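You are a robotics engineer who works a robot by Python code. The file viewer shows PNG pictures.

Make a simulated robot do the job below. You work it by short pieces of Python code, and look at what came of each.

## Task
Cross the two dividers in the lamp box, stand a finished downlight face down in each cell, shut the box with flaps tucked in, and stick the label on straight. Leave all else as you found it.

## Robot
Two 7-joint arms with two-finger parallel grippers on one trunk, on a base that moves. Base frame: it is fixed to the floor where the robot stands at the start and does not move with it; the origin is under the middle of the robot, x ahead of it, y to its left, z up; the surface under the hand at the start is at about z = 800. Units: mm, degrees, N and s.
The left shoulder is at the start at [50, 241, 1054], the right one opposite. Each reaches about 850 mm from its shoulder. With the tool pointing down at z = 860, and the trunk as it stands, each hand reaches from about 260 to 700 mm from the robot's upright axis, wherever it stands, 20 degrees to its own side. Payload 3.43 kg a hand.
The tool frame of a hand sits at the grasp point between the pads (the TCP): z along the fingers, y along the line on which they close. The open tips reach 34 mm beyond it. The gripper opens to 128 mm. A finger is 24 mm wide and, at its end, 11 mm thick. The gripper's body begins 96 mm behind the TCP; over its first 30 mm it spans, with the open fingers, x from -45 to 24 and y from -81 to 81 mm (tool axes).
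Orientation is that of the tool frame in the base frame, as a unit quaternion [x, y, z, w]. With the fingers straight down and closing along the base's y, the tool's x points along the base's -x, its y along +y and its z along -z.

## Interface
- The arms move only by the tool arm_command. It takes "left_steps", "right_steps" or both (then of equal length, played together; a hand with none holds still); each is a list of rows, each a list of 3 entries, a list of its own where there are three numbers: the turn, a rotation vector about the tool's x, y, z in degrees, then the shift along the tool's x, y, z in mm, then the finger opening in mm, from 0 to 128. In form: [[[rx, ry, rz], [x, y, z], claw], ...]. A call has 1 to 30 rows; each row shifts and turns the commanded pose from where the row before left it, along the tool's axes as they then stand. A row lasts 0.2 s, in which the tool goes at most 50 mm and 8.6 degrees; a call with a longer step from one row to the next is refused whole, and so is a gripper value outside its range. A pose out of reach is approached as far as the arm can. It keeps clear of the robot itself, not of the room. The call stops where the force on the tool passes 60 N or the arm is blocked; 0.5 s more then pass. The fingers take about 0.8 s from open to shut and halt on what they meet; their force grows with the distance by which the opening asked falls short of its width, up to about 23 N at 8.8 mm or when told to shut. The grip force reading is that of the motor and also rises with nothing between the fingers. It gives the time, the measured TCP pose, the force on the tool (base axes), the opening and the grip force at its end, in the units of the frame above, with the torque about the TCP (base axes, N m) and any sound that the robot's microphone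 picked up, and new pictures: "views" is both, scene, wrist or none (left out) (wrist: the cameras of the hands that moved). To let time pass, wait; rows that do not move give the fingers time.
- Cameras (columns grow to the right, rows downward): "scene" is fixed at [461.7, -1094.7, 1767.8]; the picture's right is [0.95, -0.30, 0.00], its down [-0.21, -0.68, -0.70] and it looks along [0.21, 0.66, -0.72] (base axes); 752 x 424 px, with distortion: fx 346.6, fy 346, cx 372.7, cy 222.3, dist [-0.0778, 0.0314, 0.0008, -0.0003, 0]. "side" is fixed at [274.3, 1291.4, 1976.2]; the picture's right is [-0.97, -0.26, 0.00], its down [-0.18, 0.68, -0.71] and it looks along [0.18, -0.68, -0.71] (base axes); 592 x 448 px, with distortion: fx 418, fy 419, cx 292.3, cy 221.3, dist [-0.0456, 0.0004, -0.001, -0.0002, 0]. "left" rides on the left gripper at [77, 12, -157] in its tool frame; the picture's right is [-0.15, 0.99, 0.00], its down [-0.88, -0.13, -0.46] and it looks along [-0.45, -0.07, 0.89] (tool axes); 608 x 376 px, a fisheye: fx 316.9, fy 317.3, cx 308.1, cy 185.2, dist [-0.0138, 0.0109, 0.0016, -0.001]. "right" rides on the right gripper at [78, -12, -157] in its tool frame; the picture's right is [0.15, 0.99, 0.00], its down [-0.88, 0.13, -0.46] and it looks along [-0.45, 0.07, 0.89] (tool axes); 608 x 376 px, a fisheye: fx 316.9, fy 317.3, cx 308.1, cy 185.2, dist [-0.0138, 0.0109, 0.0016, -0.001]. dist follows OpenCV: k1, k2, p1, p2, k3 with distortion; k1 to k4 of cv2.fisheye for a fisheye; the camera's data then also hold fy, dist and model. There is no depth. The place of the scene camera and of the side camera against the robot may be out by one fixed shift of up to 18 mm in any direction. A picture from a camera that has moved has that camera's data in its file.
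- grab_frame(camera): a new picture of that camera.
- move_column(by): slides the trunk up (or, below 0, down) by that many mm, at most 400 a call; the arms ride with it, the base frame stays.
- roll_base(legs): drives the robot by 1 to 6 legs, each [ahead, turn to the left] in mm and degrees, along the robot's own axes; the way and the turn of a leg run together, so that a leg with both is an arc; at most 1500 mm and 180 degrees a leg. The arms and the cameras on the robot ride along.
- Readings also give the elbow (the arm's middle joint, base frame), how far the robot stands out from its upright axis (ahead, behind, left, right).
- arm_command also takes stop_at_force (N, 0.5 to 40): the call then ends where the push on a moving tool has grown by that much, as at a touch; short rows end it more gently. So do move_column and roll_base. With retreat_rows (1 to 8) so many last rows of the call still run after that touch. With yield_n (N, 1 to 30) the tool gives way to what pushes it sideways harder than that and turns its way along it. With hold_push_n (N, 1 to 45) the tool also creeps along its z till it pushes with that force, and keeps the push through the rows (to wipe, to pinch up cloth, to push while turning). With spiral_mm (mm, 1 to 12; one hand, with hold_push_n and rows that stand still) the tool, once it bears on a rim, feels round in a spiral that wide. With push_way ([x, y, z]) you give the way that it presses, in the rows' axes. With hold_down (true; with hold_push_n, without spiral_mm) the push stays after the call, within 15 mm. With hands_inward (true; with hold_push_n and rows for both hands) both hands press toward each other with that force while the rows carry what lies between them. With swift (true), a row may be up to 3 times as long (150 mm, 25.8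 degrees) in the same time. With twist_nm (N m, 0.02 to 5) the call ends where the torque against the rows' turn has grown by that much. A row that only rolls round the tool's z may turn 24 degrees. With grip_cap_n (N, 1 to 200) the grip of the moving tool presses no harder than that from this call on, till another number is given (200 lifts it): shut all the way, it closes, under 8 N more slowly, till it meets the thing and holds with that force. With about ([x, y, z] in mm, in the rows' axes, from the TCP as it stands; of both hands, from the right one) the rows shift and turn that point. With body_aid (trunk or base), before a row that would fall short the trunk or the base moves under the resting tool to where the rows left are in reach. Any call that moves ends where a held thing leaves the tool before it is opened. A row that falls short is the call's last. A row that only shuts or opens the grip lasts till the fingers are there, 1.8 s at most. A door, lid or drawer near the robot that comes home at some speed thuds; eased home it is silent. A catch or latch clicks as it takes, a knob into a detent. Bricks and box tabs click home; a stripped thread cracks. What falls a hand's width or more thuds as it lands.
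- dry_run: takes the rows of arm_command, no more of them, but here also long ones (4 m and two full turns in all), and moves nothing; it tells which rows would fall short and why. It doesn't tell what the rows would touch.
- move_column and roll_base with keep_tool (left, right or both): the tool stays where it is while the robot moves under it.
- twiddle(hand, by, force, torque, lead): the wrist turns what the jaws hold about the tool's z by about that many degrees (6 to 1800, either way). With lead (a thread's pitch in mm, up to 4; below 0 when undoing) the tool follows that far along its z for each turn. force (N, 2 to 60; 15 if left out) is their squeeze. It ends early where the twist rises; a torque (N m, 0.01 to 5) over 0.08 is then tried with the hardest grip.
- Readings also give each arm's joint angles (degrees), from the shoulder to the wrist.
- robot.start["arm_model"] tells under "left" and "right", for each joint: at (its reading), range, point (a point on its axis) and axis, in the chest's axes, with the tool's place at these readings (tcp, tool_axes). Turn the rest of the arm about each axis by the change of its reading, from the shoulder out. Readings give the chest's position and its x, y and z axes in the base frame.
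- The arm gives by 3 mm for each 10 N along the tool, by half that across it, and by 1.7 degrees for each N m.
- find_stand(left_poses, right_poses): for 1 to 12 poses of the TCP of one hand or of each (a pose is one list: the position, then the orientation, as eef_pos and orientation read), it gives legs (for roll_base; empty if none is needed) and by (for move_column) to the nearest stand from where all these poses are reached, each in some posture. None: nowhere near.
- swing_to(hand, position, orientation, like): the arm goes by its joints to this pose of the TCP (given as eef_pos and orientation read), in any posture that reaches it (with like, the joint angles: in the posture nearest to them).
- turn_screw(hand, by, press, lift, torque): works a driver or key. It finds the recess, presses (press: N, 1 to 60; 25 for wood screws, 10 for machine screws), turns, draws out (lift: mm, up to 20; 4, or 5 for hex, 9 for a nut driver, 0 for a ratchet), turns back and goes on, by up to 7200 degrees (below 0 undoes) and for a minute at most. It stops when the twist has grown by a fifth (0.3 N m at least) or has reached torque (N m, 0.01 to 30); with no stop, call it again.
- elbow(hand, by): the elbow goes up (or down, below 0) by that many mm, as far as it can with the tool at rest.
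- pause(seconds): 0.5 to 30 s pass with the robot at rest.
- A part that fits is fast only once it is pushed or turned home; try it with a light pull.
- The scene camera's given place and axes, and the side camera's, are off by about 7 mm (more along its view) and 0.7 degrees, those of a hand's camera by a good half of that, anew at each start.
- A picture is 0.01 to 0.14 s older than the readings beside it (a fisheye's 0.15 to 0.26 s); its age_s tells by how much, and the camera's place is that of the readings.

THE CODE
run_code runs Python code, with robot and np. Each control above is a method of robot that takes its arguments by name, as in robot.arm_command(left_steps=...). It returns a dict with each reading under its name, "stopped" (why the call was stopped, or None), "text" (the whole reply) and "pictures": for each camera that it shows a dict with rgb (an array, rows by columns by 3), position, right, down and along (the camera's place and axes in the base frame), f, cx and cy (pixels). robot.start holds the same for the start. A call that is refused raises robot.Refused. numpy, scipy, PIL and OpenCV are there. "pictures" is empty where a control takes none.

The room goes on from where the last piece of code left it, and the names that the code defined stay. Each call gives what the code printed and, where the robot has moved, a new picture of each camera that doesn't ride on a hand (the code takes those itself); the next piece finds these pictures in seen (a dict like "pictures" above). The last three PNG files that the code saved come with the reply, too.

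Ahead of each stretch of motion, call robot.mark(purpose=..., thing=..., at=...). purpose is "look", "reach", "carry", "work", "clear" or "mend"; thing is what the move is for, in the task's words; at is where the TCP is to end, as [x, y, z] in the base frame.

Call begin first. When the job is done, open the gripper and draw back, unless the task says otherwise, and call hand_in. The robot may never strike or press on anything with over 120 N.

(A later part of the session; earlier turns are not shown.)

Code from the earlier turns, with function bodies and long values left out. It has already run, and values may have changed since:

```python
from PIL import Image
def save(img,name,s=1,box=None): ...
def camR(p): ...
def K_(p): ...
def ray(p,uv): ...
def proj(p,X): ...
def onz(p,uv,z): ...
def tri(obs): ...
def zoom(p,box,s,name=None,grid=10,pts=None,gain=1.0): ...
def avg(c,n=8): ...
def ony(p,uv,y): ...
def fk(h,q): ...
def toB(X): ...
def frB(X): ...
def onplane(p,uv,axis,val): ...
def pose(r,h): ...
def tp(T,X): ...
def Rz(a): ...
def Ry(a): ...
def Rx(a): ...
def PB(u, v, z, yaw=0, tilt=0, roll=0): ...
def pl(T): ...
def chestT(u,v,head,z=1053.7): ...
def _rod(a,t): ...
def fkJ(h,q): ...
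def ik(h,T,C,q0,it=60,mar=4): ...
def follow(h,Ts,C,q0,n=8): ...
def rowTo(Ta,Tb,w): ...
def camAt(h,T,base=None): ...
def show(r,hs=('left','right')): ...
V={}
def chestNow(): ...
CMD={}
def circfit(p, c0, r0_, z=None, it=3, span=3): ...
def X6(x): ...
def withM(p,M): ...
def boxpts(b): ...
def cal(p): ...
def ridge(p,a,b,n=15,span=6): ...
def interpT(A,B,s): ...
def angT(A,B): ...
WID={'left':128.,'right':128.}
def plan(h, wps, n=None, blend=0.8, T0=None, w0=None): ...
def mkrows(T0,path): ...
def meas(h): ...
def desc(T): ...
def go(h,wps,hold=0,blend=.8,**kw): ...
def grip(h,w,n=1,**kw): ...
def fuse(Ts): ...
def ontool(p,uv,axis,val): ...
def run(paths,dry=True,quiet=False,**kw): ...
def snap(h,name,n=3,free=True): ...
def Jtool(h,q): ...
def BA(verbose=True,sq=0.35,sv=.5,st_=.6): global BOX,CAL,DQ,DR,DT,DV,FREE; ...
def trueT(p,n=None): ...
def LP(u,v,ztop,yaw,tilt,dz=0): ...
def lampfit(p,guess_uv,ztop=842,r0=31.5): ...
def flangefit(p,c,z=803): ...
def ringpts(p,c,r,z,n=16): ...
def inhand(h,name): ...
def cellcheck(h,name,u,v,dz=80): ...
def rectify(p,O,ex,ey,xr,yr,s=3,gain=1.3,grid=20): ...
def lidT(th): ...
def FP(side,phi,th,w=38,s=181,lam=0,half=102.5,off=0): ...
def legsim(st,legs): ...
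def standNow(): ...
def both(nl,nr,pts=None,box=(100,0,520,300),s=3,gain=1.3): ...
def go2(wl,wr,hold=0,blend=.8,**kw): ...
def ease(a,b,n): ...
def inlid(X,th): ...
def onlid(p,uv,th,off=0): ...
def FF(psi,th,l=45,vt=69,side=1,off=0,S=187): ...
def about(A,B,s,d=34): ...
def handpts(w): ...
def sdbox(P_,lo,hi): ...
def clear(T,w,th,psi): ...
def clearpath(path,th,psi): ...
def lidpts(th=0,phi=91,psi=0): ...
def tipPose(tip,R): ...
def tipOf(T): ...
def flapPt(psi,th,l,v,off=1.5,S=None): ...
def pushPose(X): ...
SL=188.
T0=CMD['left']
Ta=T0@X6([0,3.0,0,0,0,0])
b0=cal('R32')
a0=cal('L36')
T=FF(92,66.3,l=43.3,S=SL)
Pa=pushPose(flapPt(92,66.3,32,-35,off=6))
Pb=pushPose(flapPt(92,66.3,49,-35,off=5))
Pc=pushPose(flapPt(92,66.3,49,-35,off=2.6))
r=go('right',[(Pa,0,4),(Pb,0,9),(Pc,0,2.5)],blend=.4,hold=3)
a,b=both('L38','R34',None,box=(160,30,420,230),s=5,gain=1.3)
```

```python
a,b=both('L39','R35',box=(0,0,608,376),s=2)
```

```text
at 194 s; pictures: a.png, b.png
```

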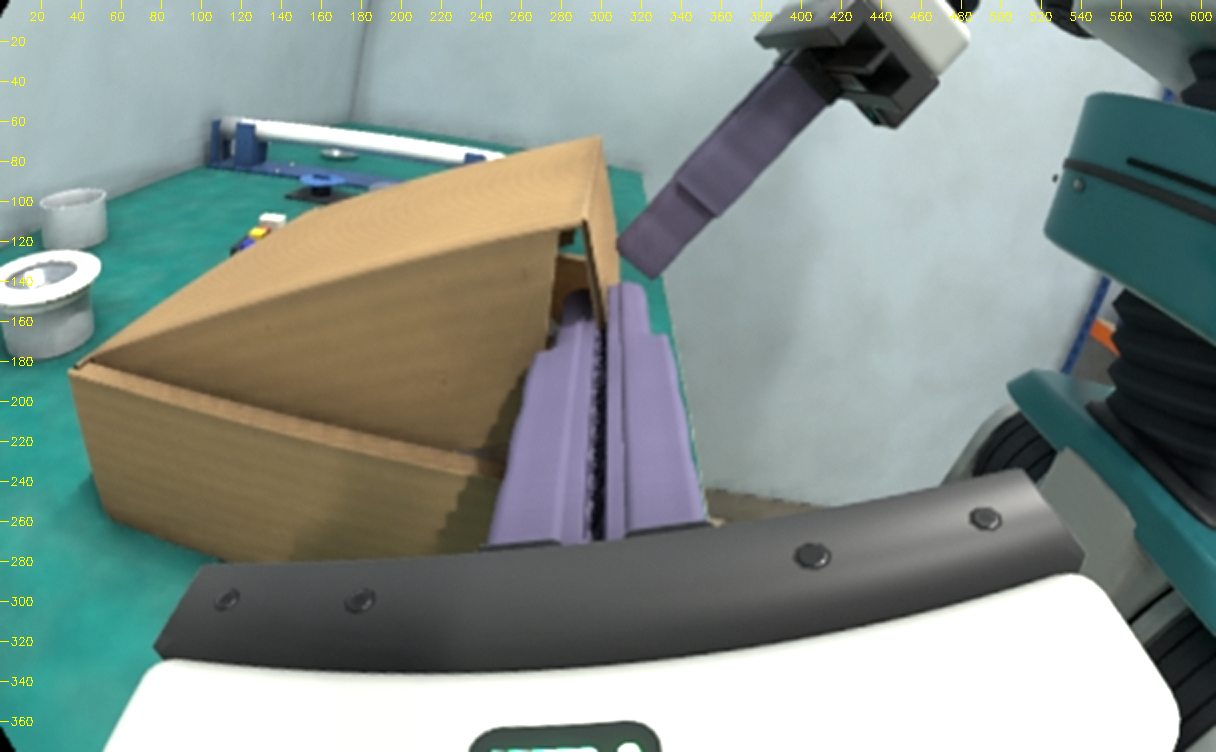

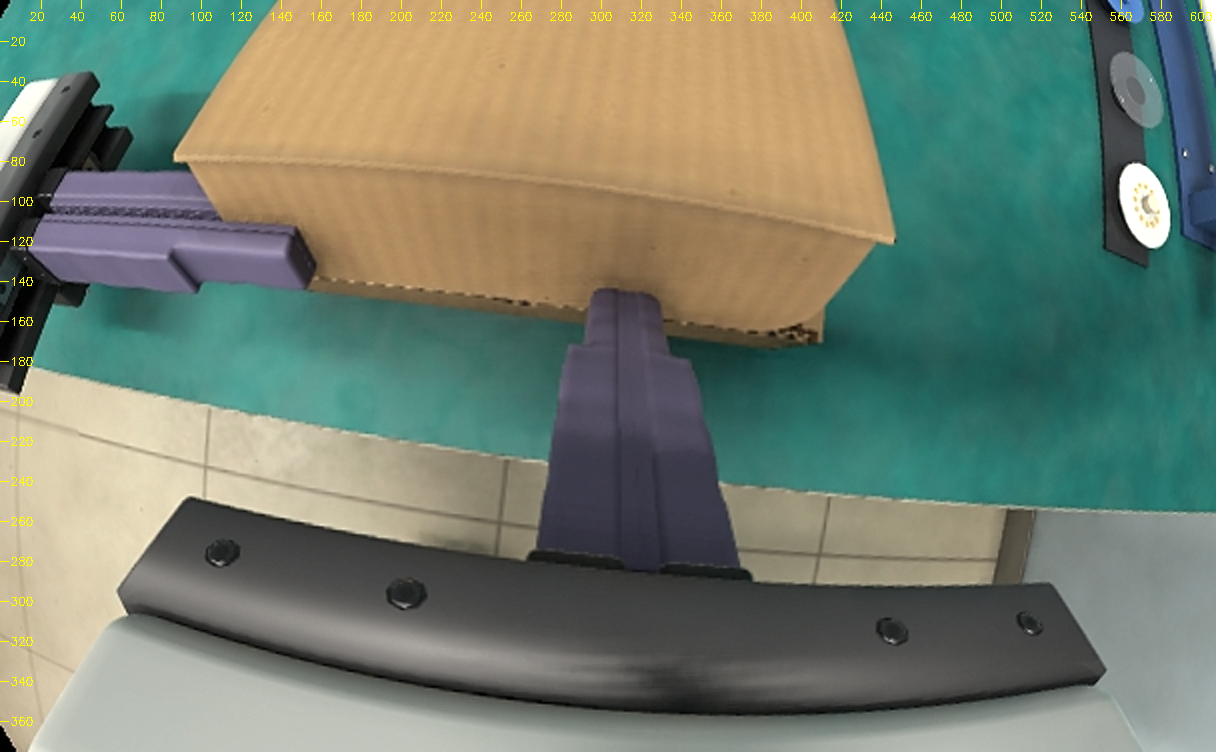

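```python
def LP(th,gap=0,s=160,vt=30): return FF(90,th,l=-(13.5+gap),vt=vt,S=s)
T0=CMD['left'];T1=T0@X6([0,3,0,0,0,0])
p=[(interpT(T0,T1,s),9) for s in(0.0,0.4,1.0,1.0)]
T2=T1@X6([0,0,-50,0,0,0])
T3=FF(90,66.3,l=-30,vt=119,S=175)
p2=plan('left',[(T2,9,22),(T3,5,32),(LP(66.3,12),0,34),(LP(66.3,2.5),0,10)],T0=T1,w0=9,blend=.6)
path=p+p2
for T,w in path: print(toB(T[:3,3]).round(1),round(w,1),{k:round(v,1) for k,v in clear(T,w,66.3,92).items()})
d=robot.dry_run(left_steps=mkrows(T0,path));print(d['text'])
```

```text
[ 524.4 -240.6  907.3] 9 {'lid': np.float64(29.2), 'front': np.float64(3.0), 'side': np.float64(0.8), 'box': np.float64(18.1), 'table': np.float64(34.6)}
[ 523.3 -240.6  907.8] 9 {'lid': np.float64(29.3), 'front': np.float64(1.8), 'side': np.float64(1.9), 'box': np.float64(18.5), 'table': np.float64(35.0)}
[ 521.6 -240.6  908.4] 9 {'lid': np.float64(29.3), 'front': np.float64(-0.0), 'side': np.float64(3.7), 'box': np.float64(19.2), 'table': np.float64(35.7)}
[ 521.6 -240.6  908.4] 9 {'lid': np.float64(29.3), 'front': np.float64(-0.0), 'side': np.float64(3.7), 'box': np.float64(19.2), 'table': np.float64(35.7)}
[ 521.6 -232.1  908.4] 9.0 {'lid': np.float64(29.3), 'front': np.float64(-0.0), 'side': np.float64(3.7), 'box': np.float64(21.0), 'table': np.float64(35.7)}
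[ 521.4 -212.4  908.4] 9.0 {'lid': np.float64(29.3), 'front': np.float64(0.0), 'side': np.float64(3.7), 'box': np.float64(21.4), 'table': np.float64(35.7)}
[ 524.1 -195.   912.4] 8.1 {'lid': np.float64(26.8), 'front': np.float64(16.6), 'side': np.float64(10.6), 'box': np.float64(25.5), 'table': np.float64(39.5)}
[ 537.7 -190.5  931.9] 6.4 {'lid': np.float64(15.1), 'front': np.float64(21.0), 'side': np.float64(15.0), 'box': np.float64(45.4), 'table': np.float64(58.4)}
[ 554.7 -190.9  956.2] 4.8 {'lid': np.float64(14.5), 'front': np.float64(20.6), 'side': np.float64(14.6), 'box': np.float64(69.8), 'table': np.float64(81.9)}
[ 565.8 -205.8  967.4] 3.0 {'lid': np.float64(15.0), 'front': np.float64(17.4), 'side': np.float64(16.5), 'box': np.float64(81.2), 'table': np.float64(92.7)}
[ 570.6 -236.6  964.5] 1.3 {'lid': np.float64(14.2), 'front': np.float64(17.2), 'side': np.float64(15.7), 'box': np.float64(76.3), 'table': np.float64(89.8)}
[ 574.6 -266.5  960.7] 0.0 {'lid': np.float64(12.2), 'front': np.float64(15.2), 'side': np.float64(13.7), 'box': np.float64(60.7), 'table': np.float64(85.9)}
[ 574.3 -279.3  954.5] 0.0 {'lid': np.float64(6.4), 'front': np.float64(11.9), 'side': np.float64(7.9), 'box': np.float64(46.8), 'table': np.float64(79.7)}
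[ 572.8 -279.3  951. ] 0 {'lid': np.float64(2.5), 'front': np.float64(9.8), 'side': np.float64(4.0), 'box': np.float64(46.1), 'table': np.float64(76.2)}
every row is in reach
at 194 s; pictures: scene, side
```

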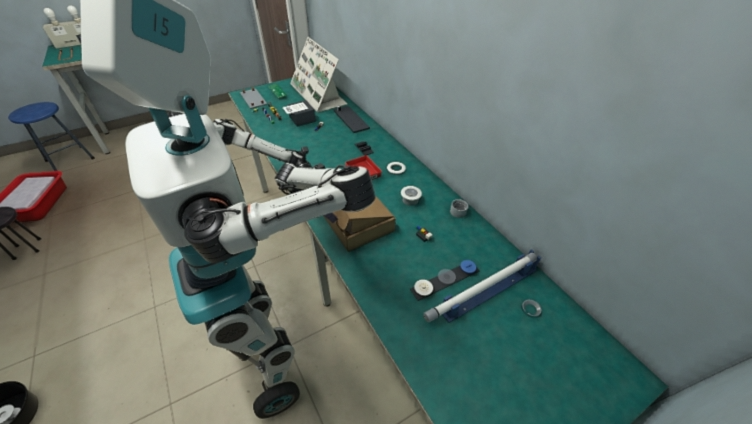

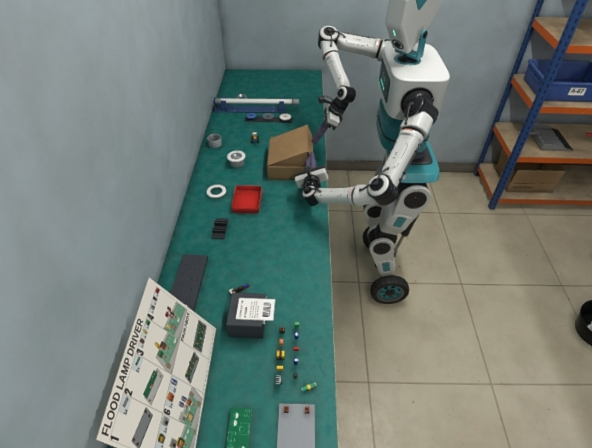

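```python
robot.mark(purpose='reach',thing='lamp box lid',at=list(map(float,path[-1][0][:3,3])))
r=run({'left':path+[path[-1]]*2})
show(r)
print({k:r[k] for k in r if 'mean' in k})
a,b=both('L40','R36',pts=lidpts(66.3,91,92),box=(0,0,608,376),s=2)
```

```text
t 197.9 stopped None
left uvz [ 572.3 -279.9  950.8] x [0.399, 0.004, 0.917] z [0.006, -1.0, 0.001] F [ 0.2  0.4 -0.1] w 0.1 g 0.0 q [48.0, 42.0, -73.0, 76.0, -15.0, 59.0, -90.0]
  cmd uvz [ 572.8 -279.3  951. ] x [0.402, 0.003, 0.916] z [0.007, -1.0, 0.0] 
  cam uvz [ 573.4 -278.9  950.3] x [0.399, 0.001, 0.917] z [0.005, -1.0, -0.002] M [0.01, -0.03, 0.03]
t 197.9 stopped None
left uvz [ 572.3 -279.9  950.8] x [0.399, 0.004, 0.917] z [0.006, -1.0, 0.001] F [ 0.2  0.4 -0.1] w 0.1 g 0.0 q [48.0, 42.0, -73.0, 76.0, -15.0, 59.0, -90.0]
right uvz [ 496.3 -378.9  927.3] x [0.883, 0.006, 0.469] z [0.469, -0.001, -0.883] F [-0.8  1.3  1.3] w 0.0 g 18.4 q [99.0, 15.0, -115.0, 124.0, -123.0, 78.0, 118.0]
{'left_mean force': [-0.16, -0.13, -0.36], 'right_mean force': [-2.09, 0.43, 0.76]}
at 198 s; pictures: scene, side, a.png, b.png
```

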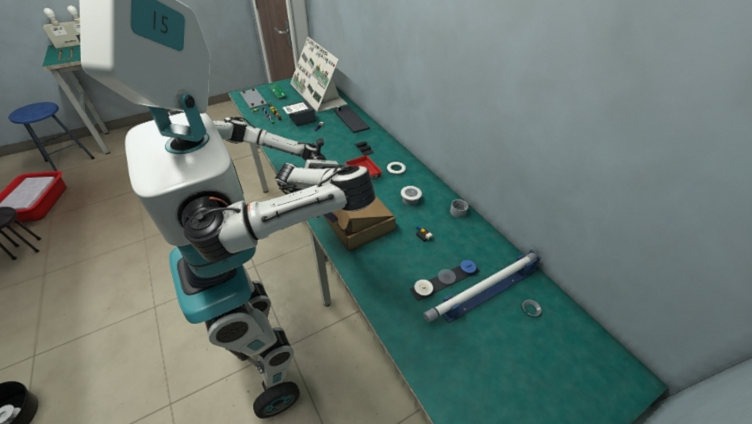

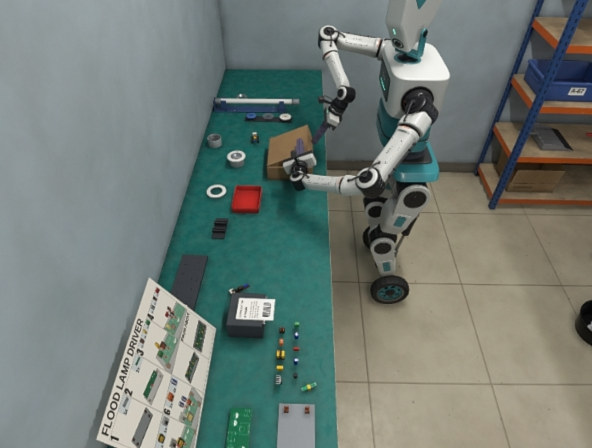

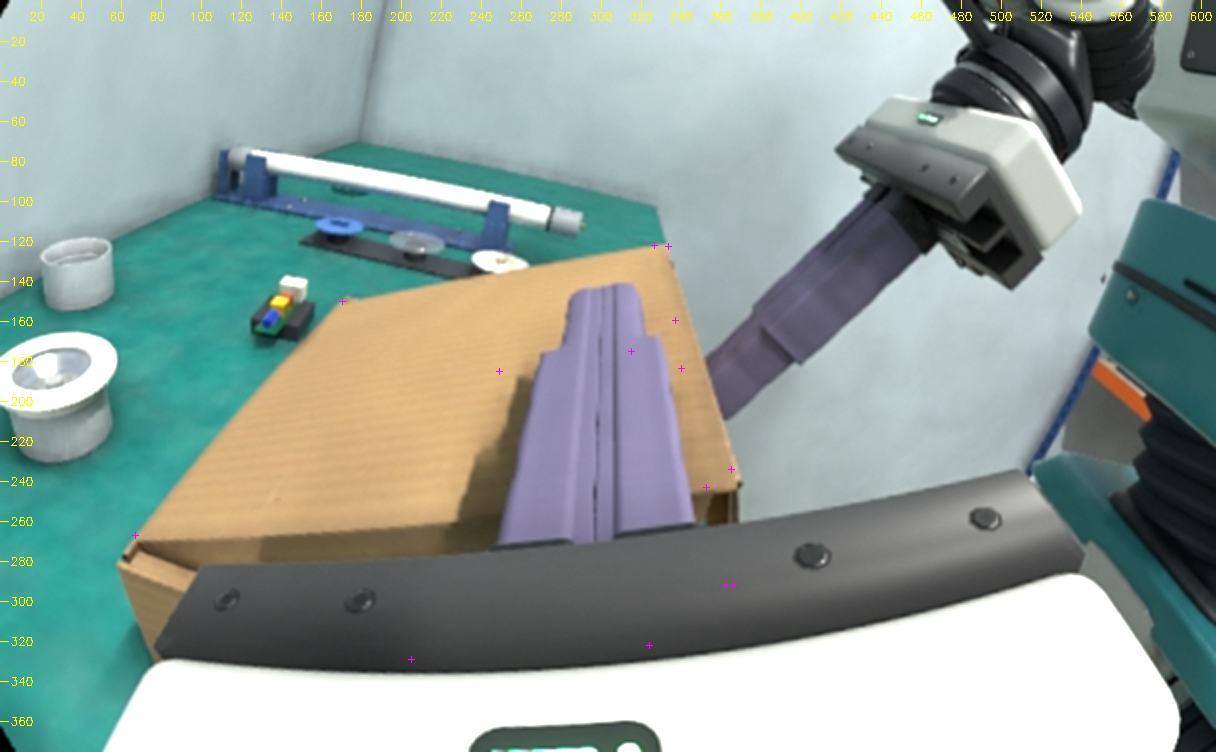

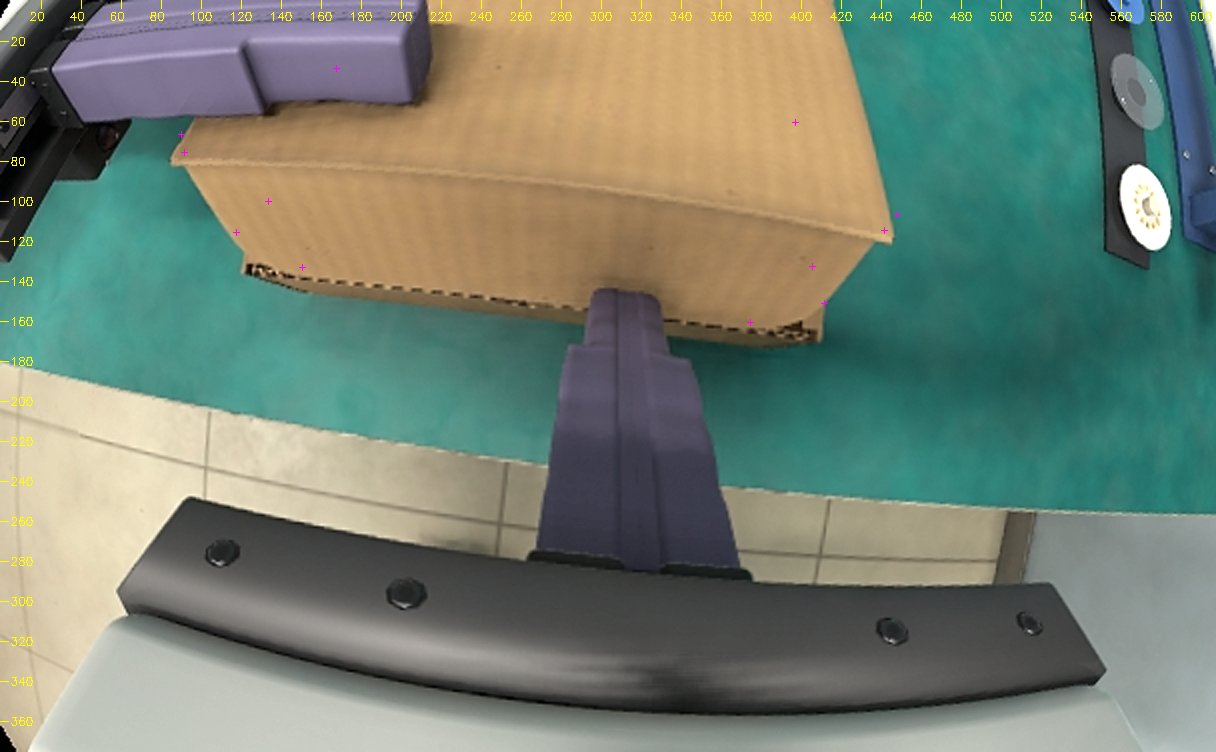

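```python
i1=zoom(b,(80,60,170,160),6,grid=10,gain=1.3);i2=zoom(b,(365,90,455,190),6,grid=10,gain=1.3)
Image.fromarray(np.hstack([i1,i2])).save('a.png')
i1=zoom(a,(300,105,390,275),5,grid=10,gain=1.3);i2=zoom(a,(45,130,195,300),5,grid=10,gain=1.3)
Image.fromarray(np.hstack([i1,i2])).save('b.png')
print(toB(b['position']),toB(a['position']))
```

```text
[ 493.1 -364.6 1096.3] [ 590.7 -122.1 1028.4]
at 198 s; pictures: a.png, b.png
```

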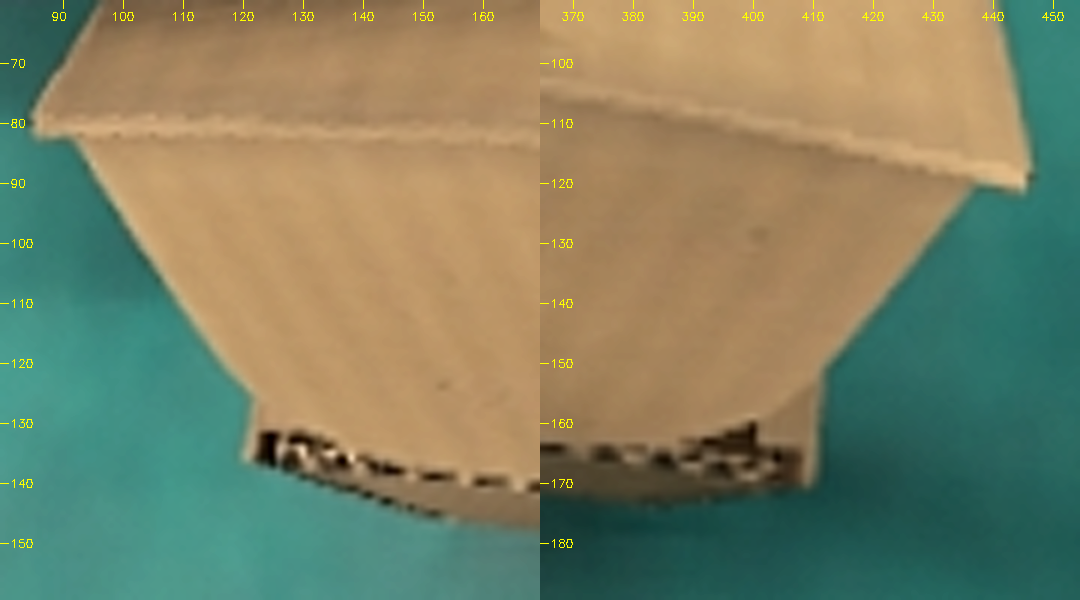

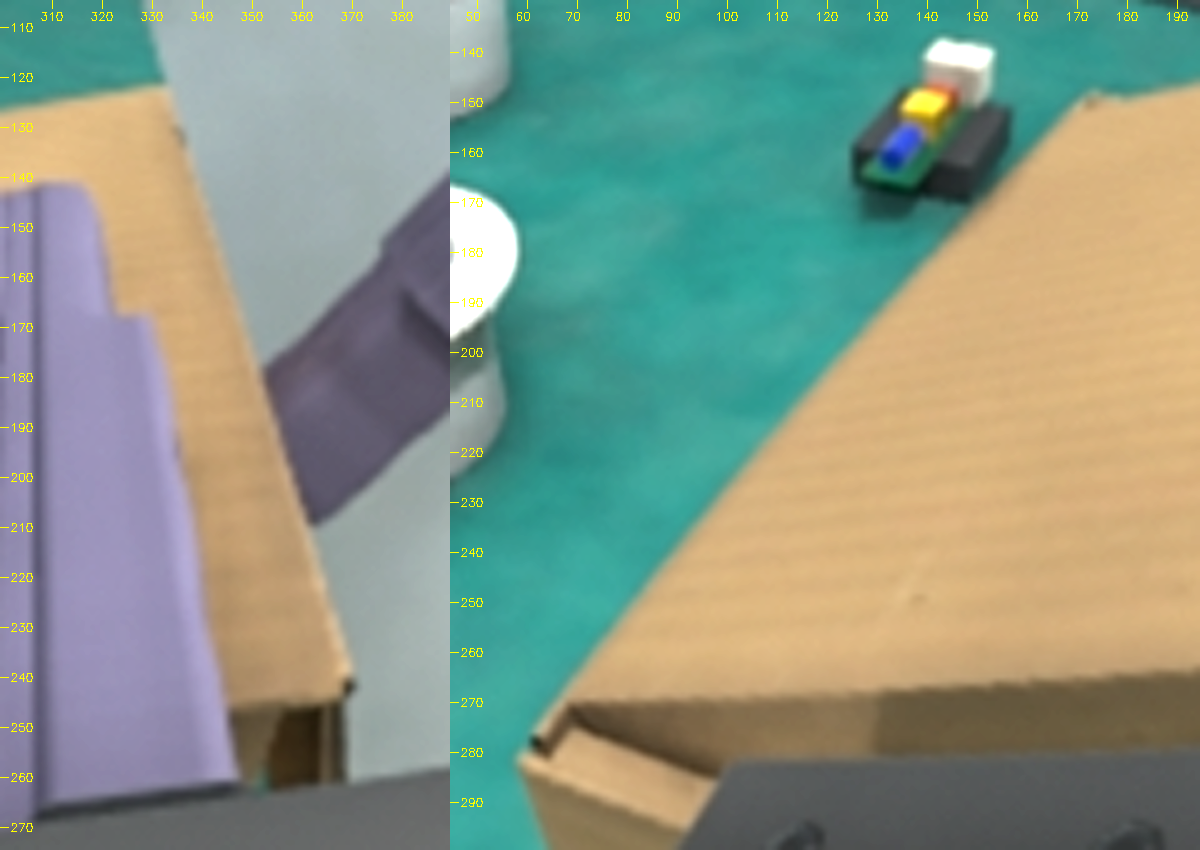

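```python
for o in([(b,(85,79.5)),(a,(369.5,240))],[(b,(446,118)),(a,(333,122))]):
    X,e=tri([(p,np.array(uv,float)) for p,uv in o]);print(toB(X).round(1),e,inlid(X,66.3).round(1))
print('rim',toB(onz(b,[(120.3,136.5),(410.5,170.5),(124,131),(406,164)],870)).round(1))
print('tip',toB(onz(b,[(170,140),(370,163.5)],889)).round(1),'model',toB(flapPt(92,66.3,62,0)).round(1))
print('hinge',toB(onz(a,[(69,271),(59,281.5),(173,148)],871)).round(1))
print(toB(pushPose(flapPt(92,66.3,49,-35,off=2.6))[:3,3]))
for th,ps in((66.3,92),(68,98),(69,101.5),(71,101.5),(74,101.5),(75,101),(76,100.5)):
    print(th,ps,'tip',toB(flapPt(ps,th,62,0)).round(1),'c49',toB(flapPt(ps,th,49,0)).round(1),'c42',toB(flapPt(ps,th,42,0)).round(1))
```

```text
[ 538.5 -242.1  947.5] [array([ 0.4, -0.7]), array([0.9, 0.4])] [[ -0.8 101.4 189.7]]
[ 541.5 -444.   947. ] [array([ 0.6, -1.2]), array([0.5, 0.4])] [[  -0.7 -100.5  188.1]]
rim [[ 515.3 -228.7  870. ]
 [ 518.3 -456.8  870. ]
 [ 519.9 -231.3  870. ]
 [ 522.6 -452.5  870. ]]
tip [[ 514.7 -281.1  889. ]
 [ 516.6 -418.9  889. ]] model [ 516.8 -343.7  890.5]
hinge [[ 710.1 -238.   871. ]
 [ 711.4 -226.9  871. ]
 [ 715.1 -454.1  871. ]]
[ 494.3 -378.8  927.4]
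66.3 92 tip [ 516.8 -343.7  890.5] c49 [ 521.6 -343.6  902.6] c42 [ 524.2 -343.6  909.1]
68 98 tip [ 522.5 -343.6  882.6] c49 [ 525.7 -343.6  895.2] c42 [ 527.4 -343.6  902. ]
69 101.5 tip [ 526.1 -343.6  878.5] c49 [ 528.2 -343.6  891.3] c42 [ 529.4 -343.6  898.2]
71 101.5 tip [ 526.  -343.6  871.9] c49 [ 527.7 -343.6  884.8] c42 [ 528.6 -343.6  891.8]
74 101.5 tip [ 526.2 -343.6  862.1] c49 [ 527.2 -343.6  875.1] c42 [ 527.8 -343.6  882.1]
75 101 tip [ 525.9 -343.6  858.9] c49 [ 526.8 -343.6  871.9] c42 [ 527.3 -343.6  878.9]
76 100.5 tip [ 525.6 -343.6  855.7] c49 [ 526.4 -343.6  868.7] c42 [ 526.8 -343.6  875.7]
at 198 s; pictures: none, as the robot has not moved
```

```python
HIN=[712.4,-342.8,872];BYAW=0.75
n=5
pr=[];plf=[]
T0r=CMD['right'];T0l=CMD['left']
for s in ease(0,1,n):
    pr.append((interpT(T0r,pushPose(flapPt(101.5,69,49,-35,off=2.0)),s),0))
    plf.append((interpT(T0l,LP(69,0.0),s),0))
print(desc(pr[-1][0]),desc(plf[-1][0]))
robot.mark(purpose='work',thing='front flap of the lamp box',at=list(map(float,pr[-1][0][:3,3])))
r=run({'left':plf+[plf[-1]]*3,'right':pr+[pr[-1]]*3})
print({k:toB(r[k]).round(1) for k in r if 'mean' in k})
a,b=both('L41','R37',pts=lidpts(69,91,101.5),box=(60,40,480,300),s=3)
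```

```text
uvz [ 500.7 -380.4  915.8] x [0.883, 0.006, 0.469] z [0.469, 0.003, -0.883] uvz [ 567.  -280.7  941.9] x [0.358, 0.005, 0.934] z [0.013, -1.0, -0.0]
t 199.6 stopped None
left uvz [ 567.1 -281.9  942.5] x [0.361, 0.004, 0.932] z [0.012, -1.0, -0.0] F [ 0.3 -0.7  1.1] w 0.1 g 0.0 q [46.0, 42.0, -72.0, 77.0, -15.0, 58.0, -93.0]
right uvz [ 502.2 -381.8  915.2] x [0.884, 0.006, 0.467] z [0.467, -0.003, -0.884] F [-2.8 -0.4 -0.8] w 0.0 g 18.2 q [98.0, 15.0, -116.0, 123.0, -124.0, 77.0, 117.0]
  cmd uvz [ 567.  -280.7  941.9] x [0.358, 0.005, 0.934] z [0.013, -1.0, -0.0] 
  cam uvz [ 568.9 -281.5  943.3] x [0.36, 0.003, 0.933] z [0.011, -1.0, -0.002] M [0.01, 0.01, -0.03]
  cmd uvz [ 500.7 -380.4  915.8] x [0.883, 0.006, 0.469] z [0.469, 0.003, -0.883] 
  cam uvz [ 500.1 -381.4  914.2] x [0.884, 0.006, 0.467] z [0.467, -0.005, -0.884] M [-0.01, 0.09, 0.01]
{'left_mean force': array([ 1.1, -0.5,  0.9]), 'right_mean force': array([-3. , -0. ,  0.5])}
at 200 s; pictures: scene, side, a.png, b.png
```

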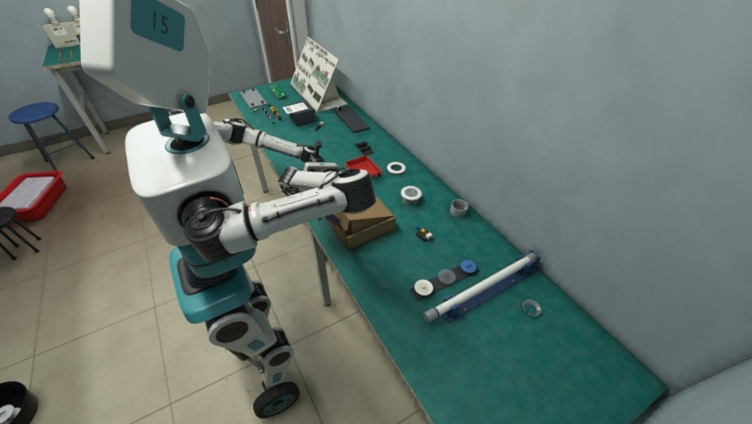

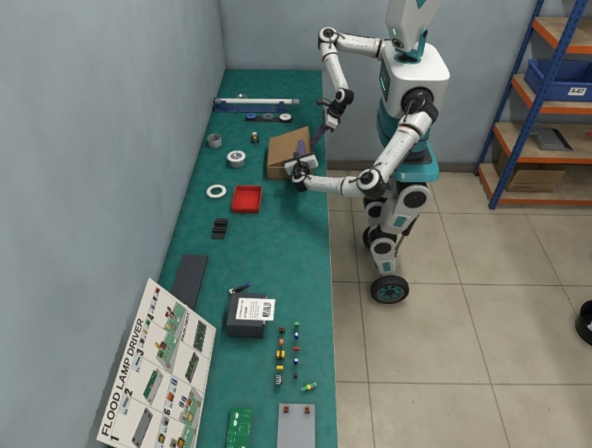

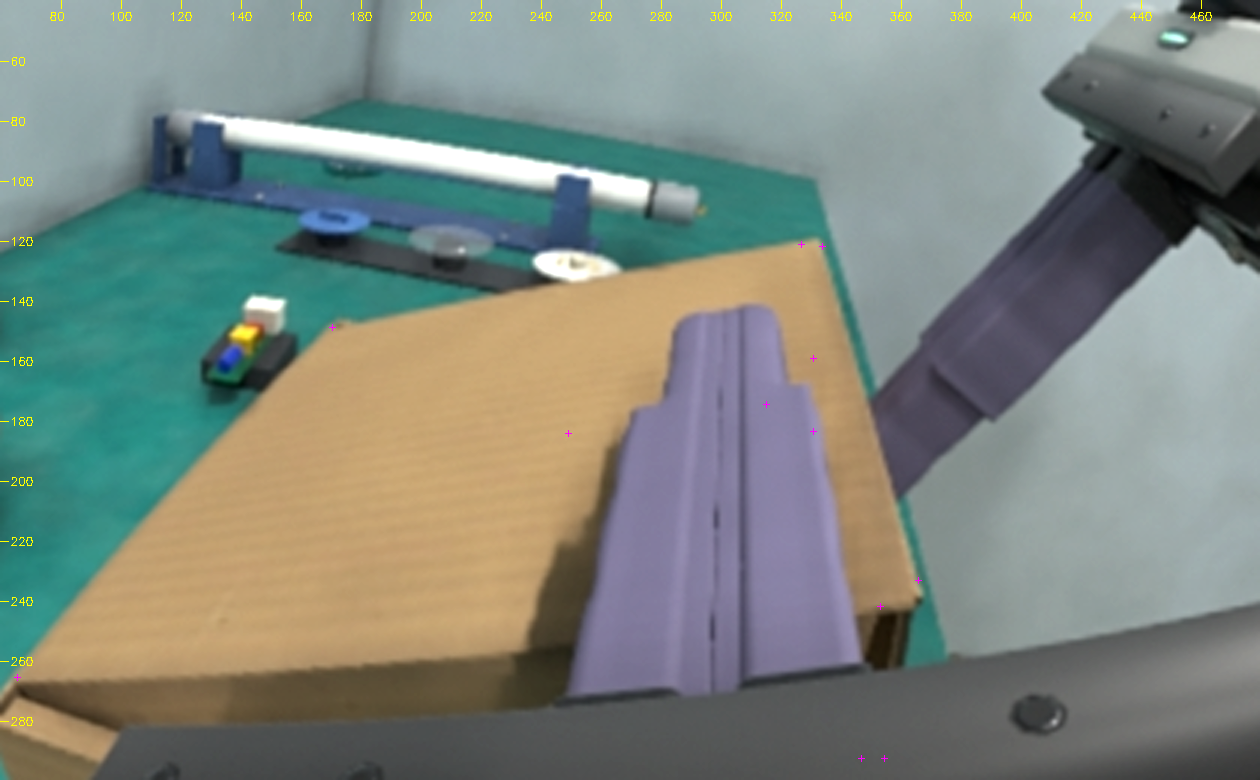

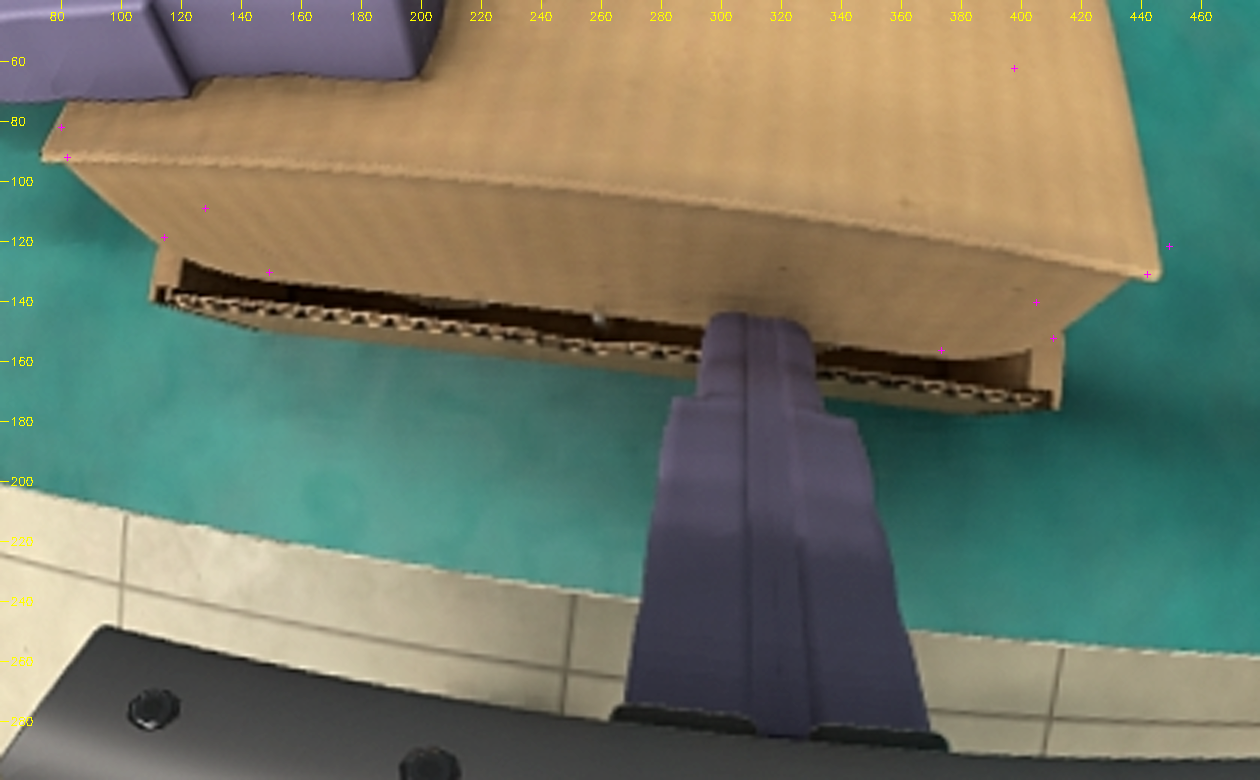

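```python
pr=[];plf=[]
for s in ease(0,1,4):
    th=69+5.3*s
    pr.append((pushPose(flapPt(101.5-.3*s,th,49-3.3*s,-35,off=2.0)),0));plf.append((LP(th,0),0))
print(toB(flapPt(101.2,74.3,45.7,-35,off=2)))
robot.mark(purpose='work',thing='front flap of the lamp box',at=list(map(float,pr[-1][0][:3,3])))
r=run({'left':plf+[plf[-1]]*3,'right':pr+[pr[-1]]*3},stop_at_force=8)
print({k:toB(r[k]).round(1) for k in r if 'mean' in k})
a,b=both('L42','R38',pts=lidpts(74.3,91,101.2),box=(40,40,480,300),s=3)
```

```text
[ 526.3 -380.2  877.5]
t 201.2 stopped None
left uvz [ 561.9 -281.4  930. ] x [0.27, 0.004, 0.963] z [0.011, -1.0, 0.001] F [ 0.6 -0.5  0.7] w 0.1 g 0.0 q [44.0, 42.0, -71.0, 76.0, -17.0, 59.0, -99.0]
right uvz [ 500.3 -380.7  902.1] x [0.884, 0.006, 0.467] z [0.467, -0.001, -0.884] F [-2.3  0.  -1.3] w 0.0 g 17.5 q [96.0, 15.0, -118.0, 122.0, -127.0, 76.0, 118.0]
  cmd uvz [ 561.2 -280.8  928.3] x [0.271, 0.004, 0.963] z [0.013, -1.0, 0.0] 
  cam uvz [ 562.1 -281.8  928.6] x [0.271, 0.002, 0.963] z [0.01, -1.0, -0.001] M [0.03, 0.03, 0.04]
  cmd uvz [ 499.8 -380.4  901.9] x [0.883, 0.006, 0.469] z [0.469, 0.003, -0.883] 
  cam uvz [ 500.1 -379.9  900.9] x [0.884, 0.006, 0.467] z [0.467, -0.002, -0.884] M [0.0, 0.05, -0.03]
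{'left_mean force': array([-0.1,  0.1,  1. ]), 'right_mean force': array([-1.9, -0.2, -0.1])}
at 201 s; pictures: scene, side, a.png, b.png
```

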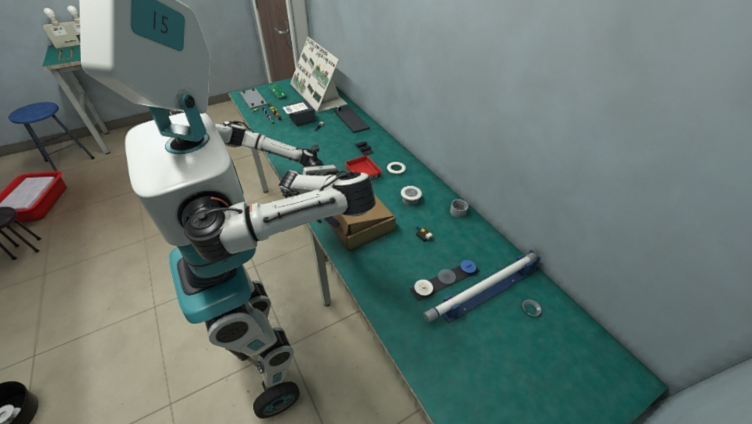

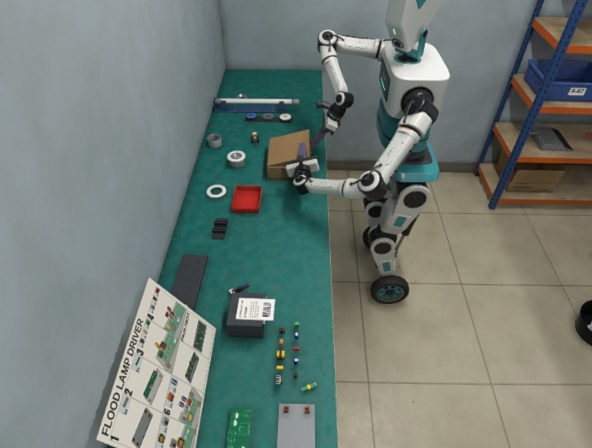

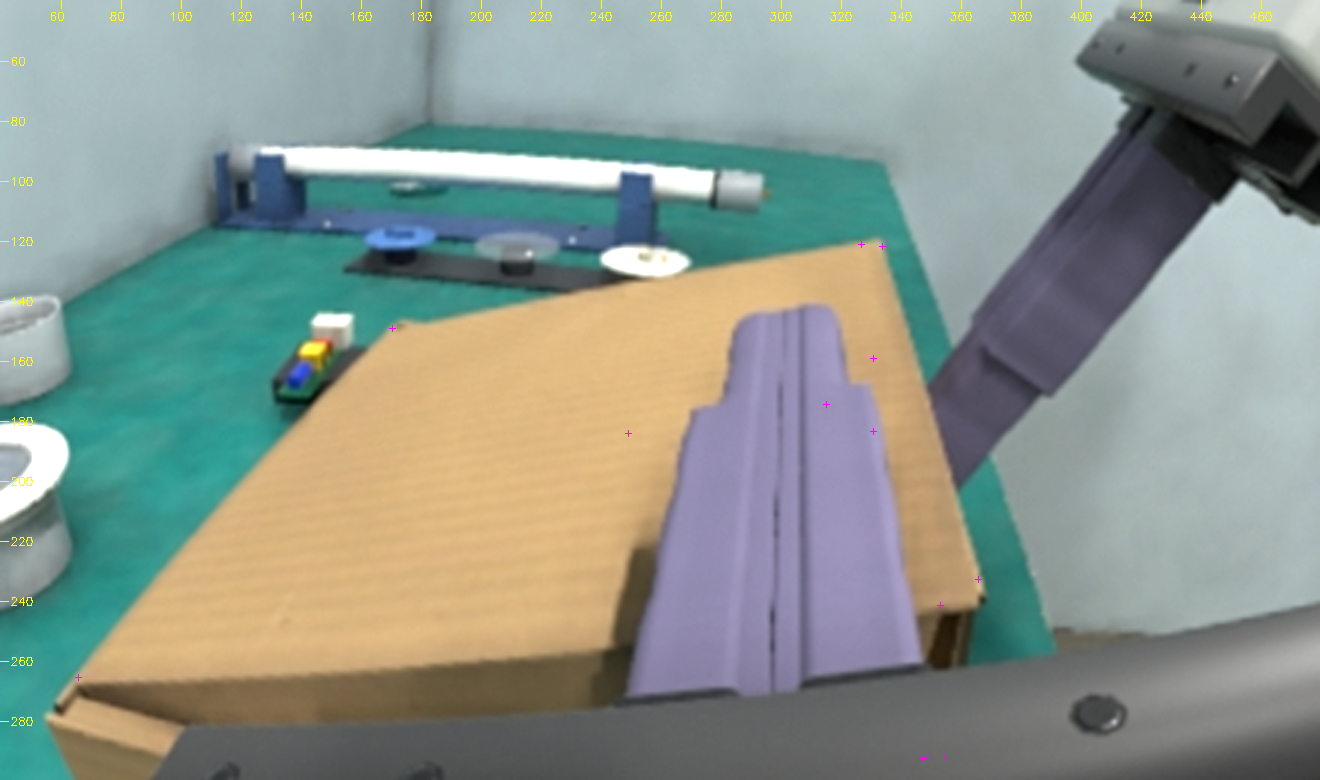

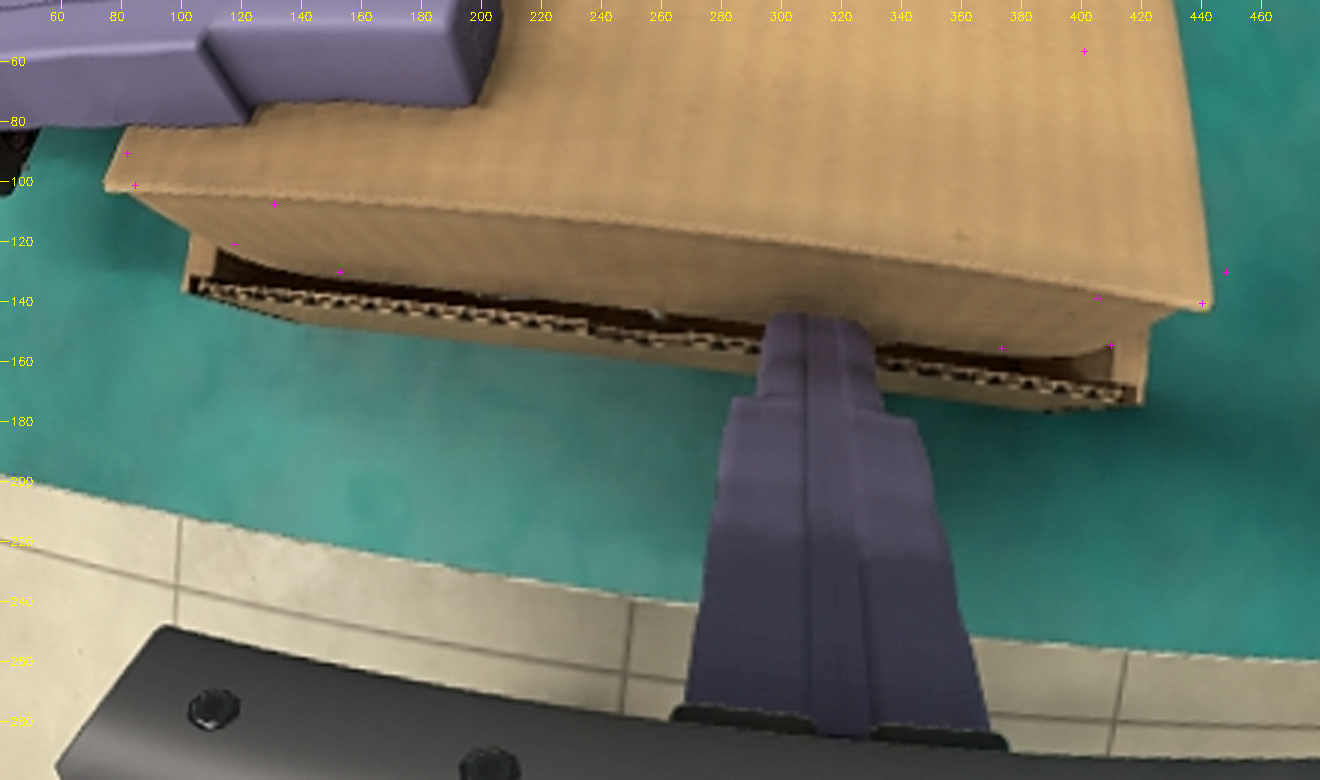

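```python
T0r=CMD['right'];T1r=T0r.copy();T1r[:3,3]+=frB([-36,6,46])
N=13
pr=[(interpT(T0r,T1r,s),0) for s in np.linspace(0,1,N+1)[1:]]
ths=[74.3,74.5]+list(np.linspace(74.5,89.5,10)[1:])+[90.2,90.8]
plf=[(LP(t,0),0) for t in ths]
robot.mark(purpose='work',thing='lamp box lid',at=list(map(float,plf[-1][0][:3,3])))
r=run({'left':plf+[plf[-1]]*2,'right':pr+[pr[-1]]*2},stop_at_force=12)
print({k:toB(r[k]).round(1) for k in r if 'mean' in k});print(r['text'][-600:])
a,b=both('L43','R39',pts=lidpts(90,91,90),box=(40,0,480,300),s=3)
```

```text
t 204.4 stopped None
left uvz [ 551.  -281.4  885.7] x [-0.012, -0.001, 1.0] z [0.007, -1.0, -0.001] F [-1.1  1.2  3.4] w 0.1 g 0.5 q [38.0, 38.0, -68.0, 69.0, -20.0, 63.0, -119.0]
right uvz [ 465.4 -373.5  948.1] x [0.882, 0.006, 0.471] z [0.471, -0.001, -0.882] F [-0.2  0.7  0.2] w 0.0 g 18.4 q [101.0, 13.0, -112.0, 129.0, -120.0, 82.0, 122.0]
  cmd uvz [ 551.4 -280.9  883.3] x [-0.014, -0.0, 1.0] z [0.013, -1.0, 0.0] 
  cam uvz [ 552.3 -282.6  884.6] x [-0.011, -0.002, 1.0] z [0.008, -1.0, -0.002] M [0.13, 0.08, 0.0]
  cmd uvz [ 463.8 -374.4  947.9] x [0.883, 0.006, 0.469] z [0.469, 0.003, -0.883] 
  cam uvz [ 463.3 -374.5  946.1] x [0.884, 0.006, 0.468] z [0.468, -0.002, -0.884] M [-0.02, 0.0, 0.0]
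{'left_mean force': array([-0.3,  0.4,  3.4]), 'right_mean force': array([ 0.4,  0.3, -0.1])}
[0.36, 0.37, -0.11]
right_moment: [-0.02, 0.0, 0.0]
right_width: 0.0
right_finger_force: 18.4
right_joint angles: [100.6, 13.0, -112.0, 129.2, -119.5, 82.3, 122.2]
right_elbow: [592.0, -511.0, 1268.3]
left joints allow a turn about the tool's z of: [60.0, -330.0]
right joints allow a turn about the tool's z of: [80.0, -230.0]
trunk travel left (down, up): [-391.0, 10.0]
robot x, y, heading: [183.7, -313.4, 14.5]
stands out: [517.0, 280.0, 485.0, 363.0]
chest position: [179.0, -312.8, 1218.9]
chest axes: [[0.9687, 0.2483, 0.0003], [-0.2483, 0.9687, 0.0], [-0.0003, -0.0001, 1.0]]
stops so far: 1
at 204 s; pictures: scene, side, a.png, b.png
```

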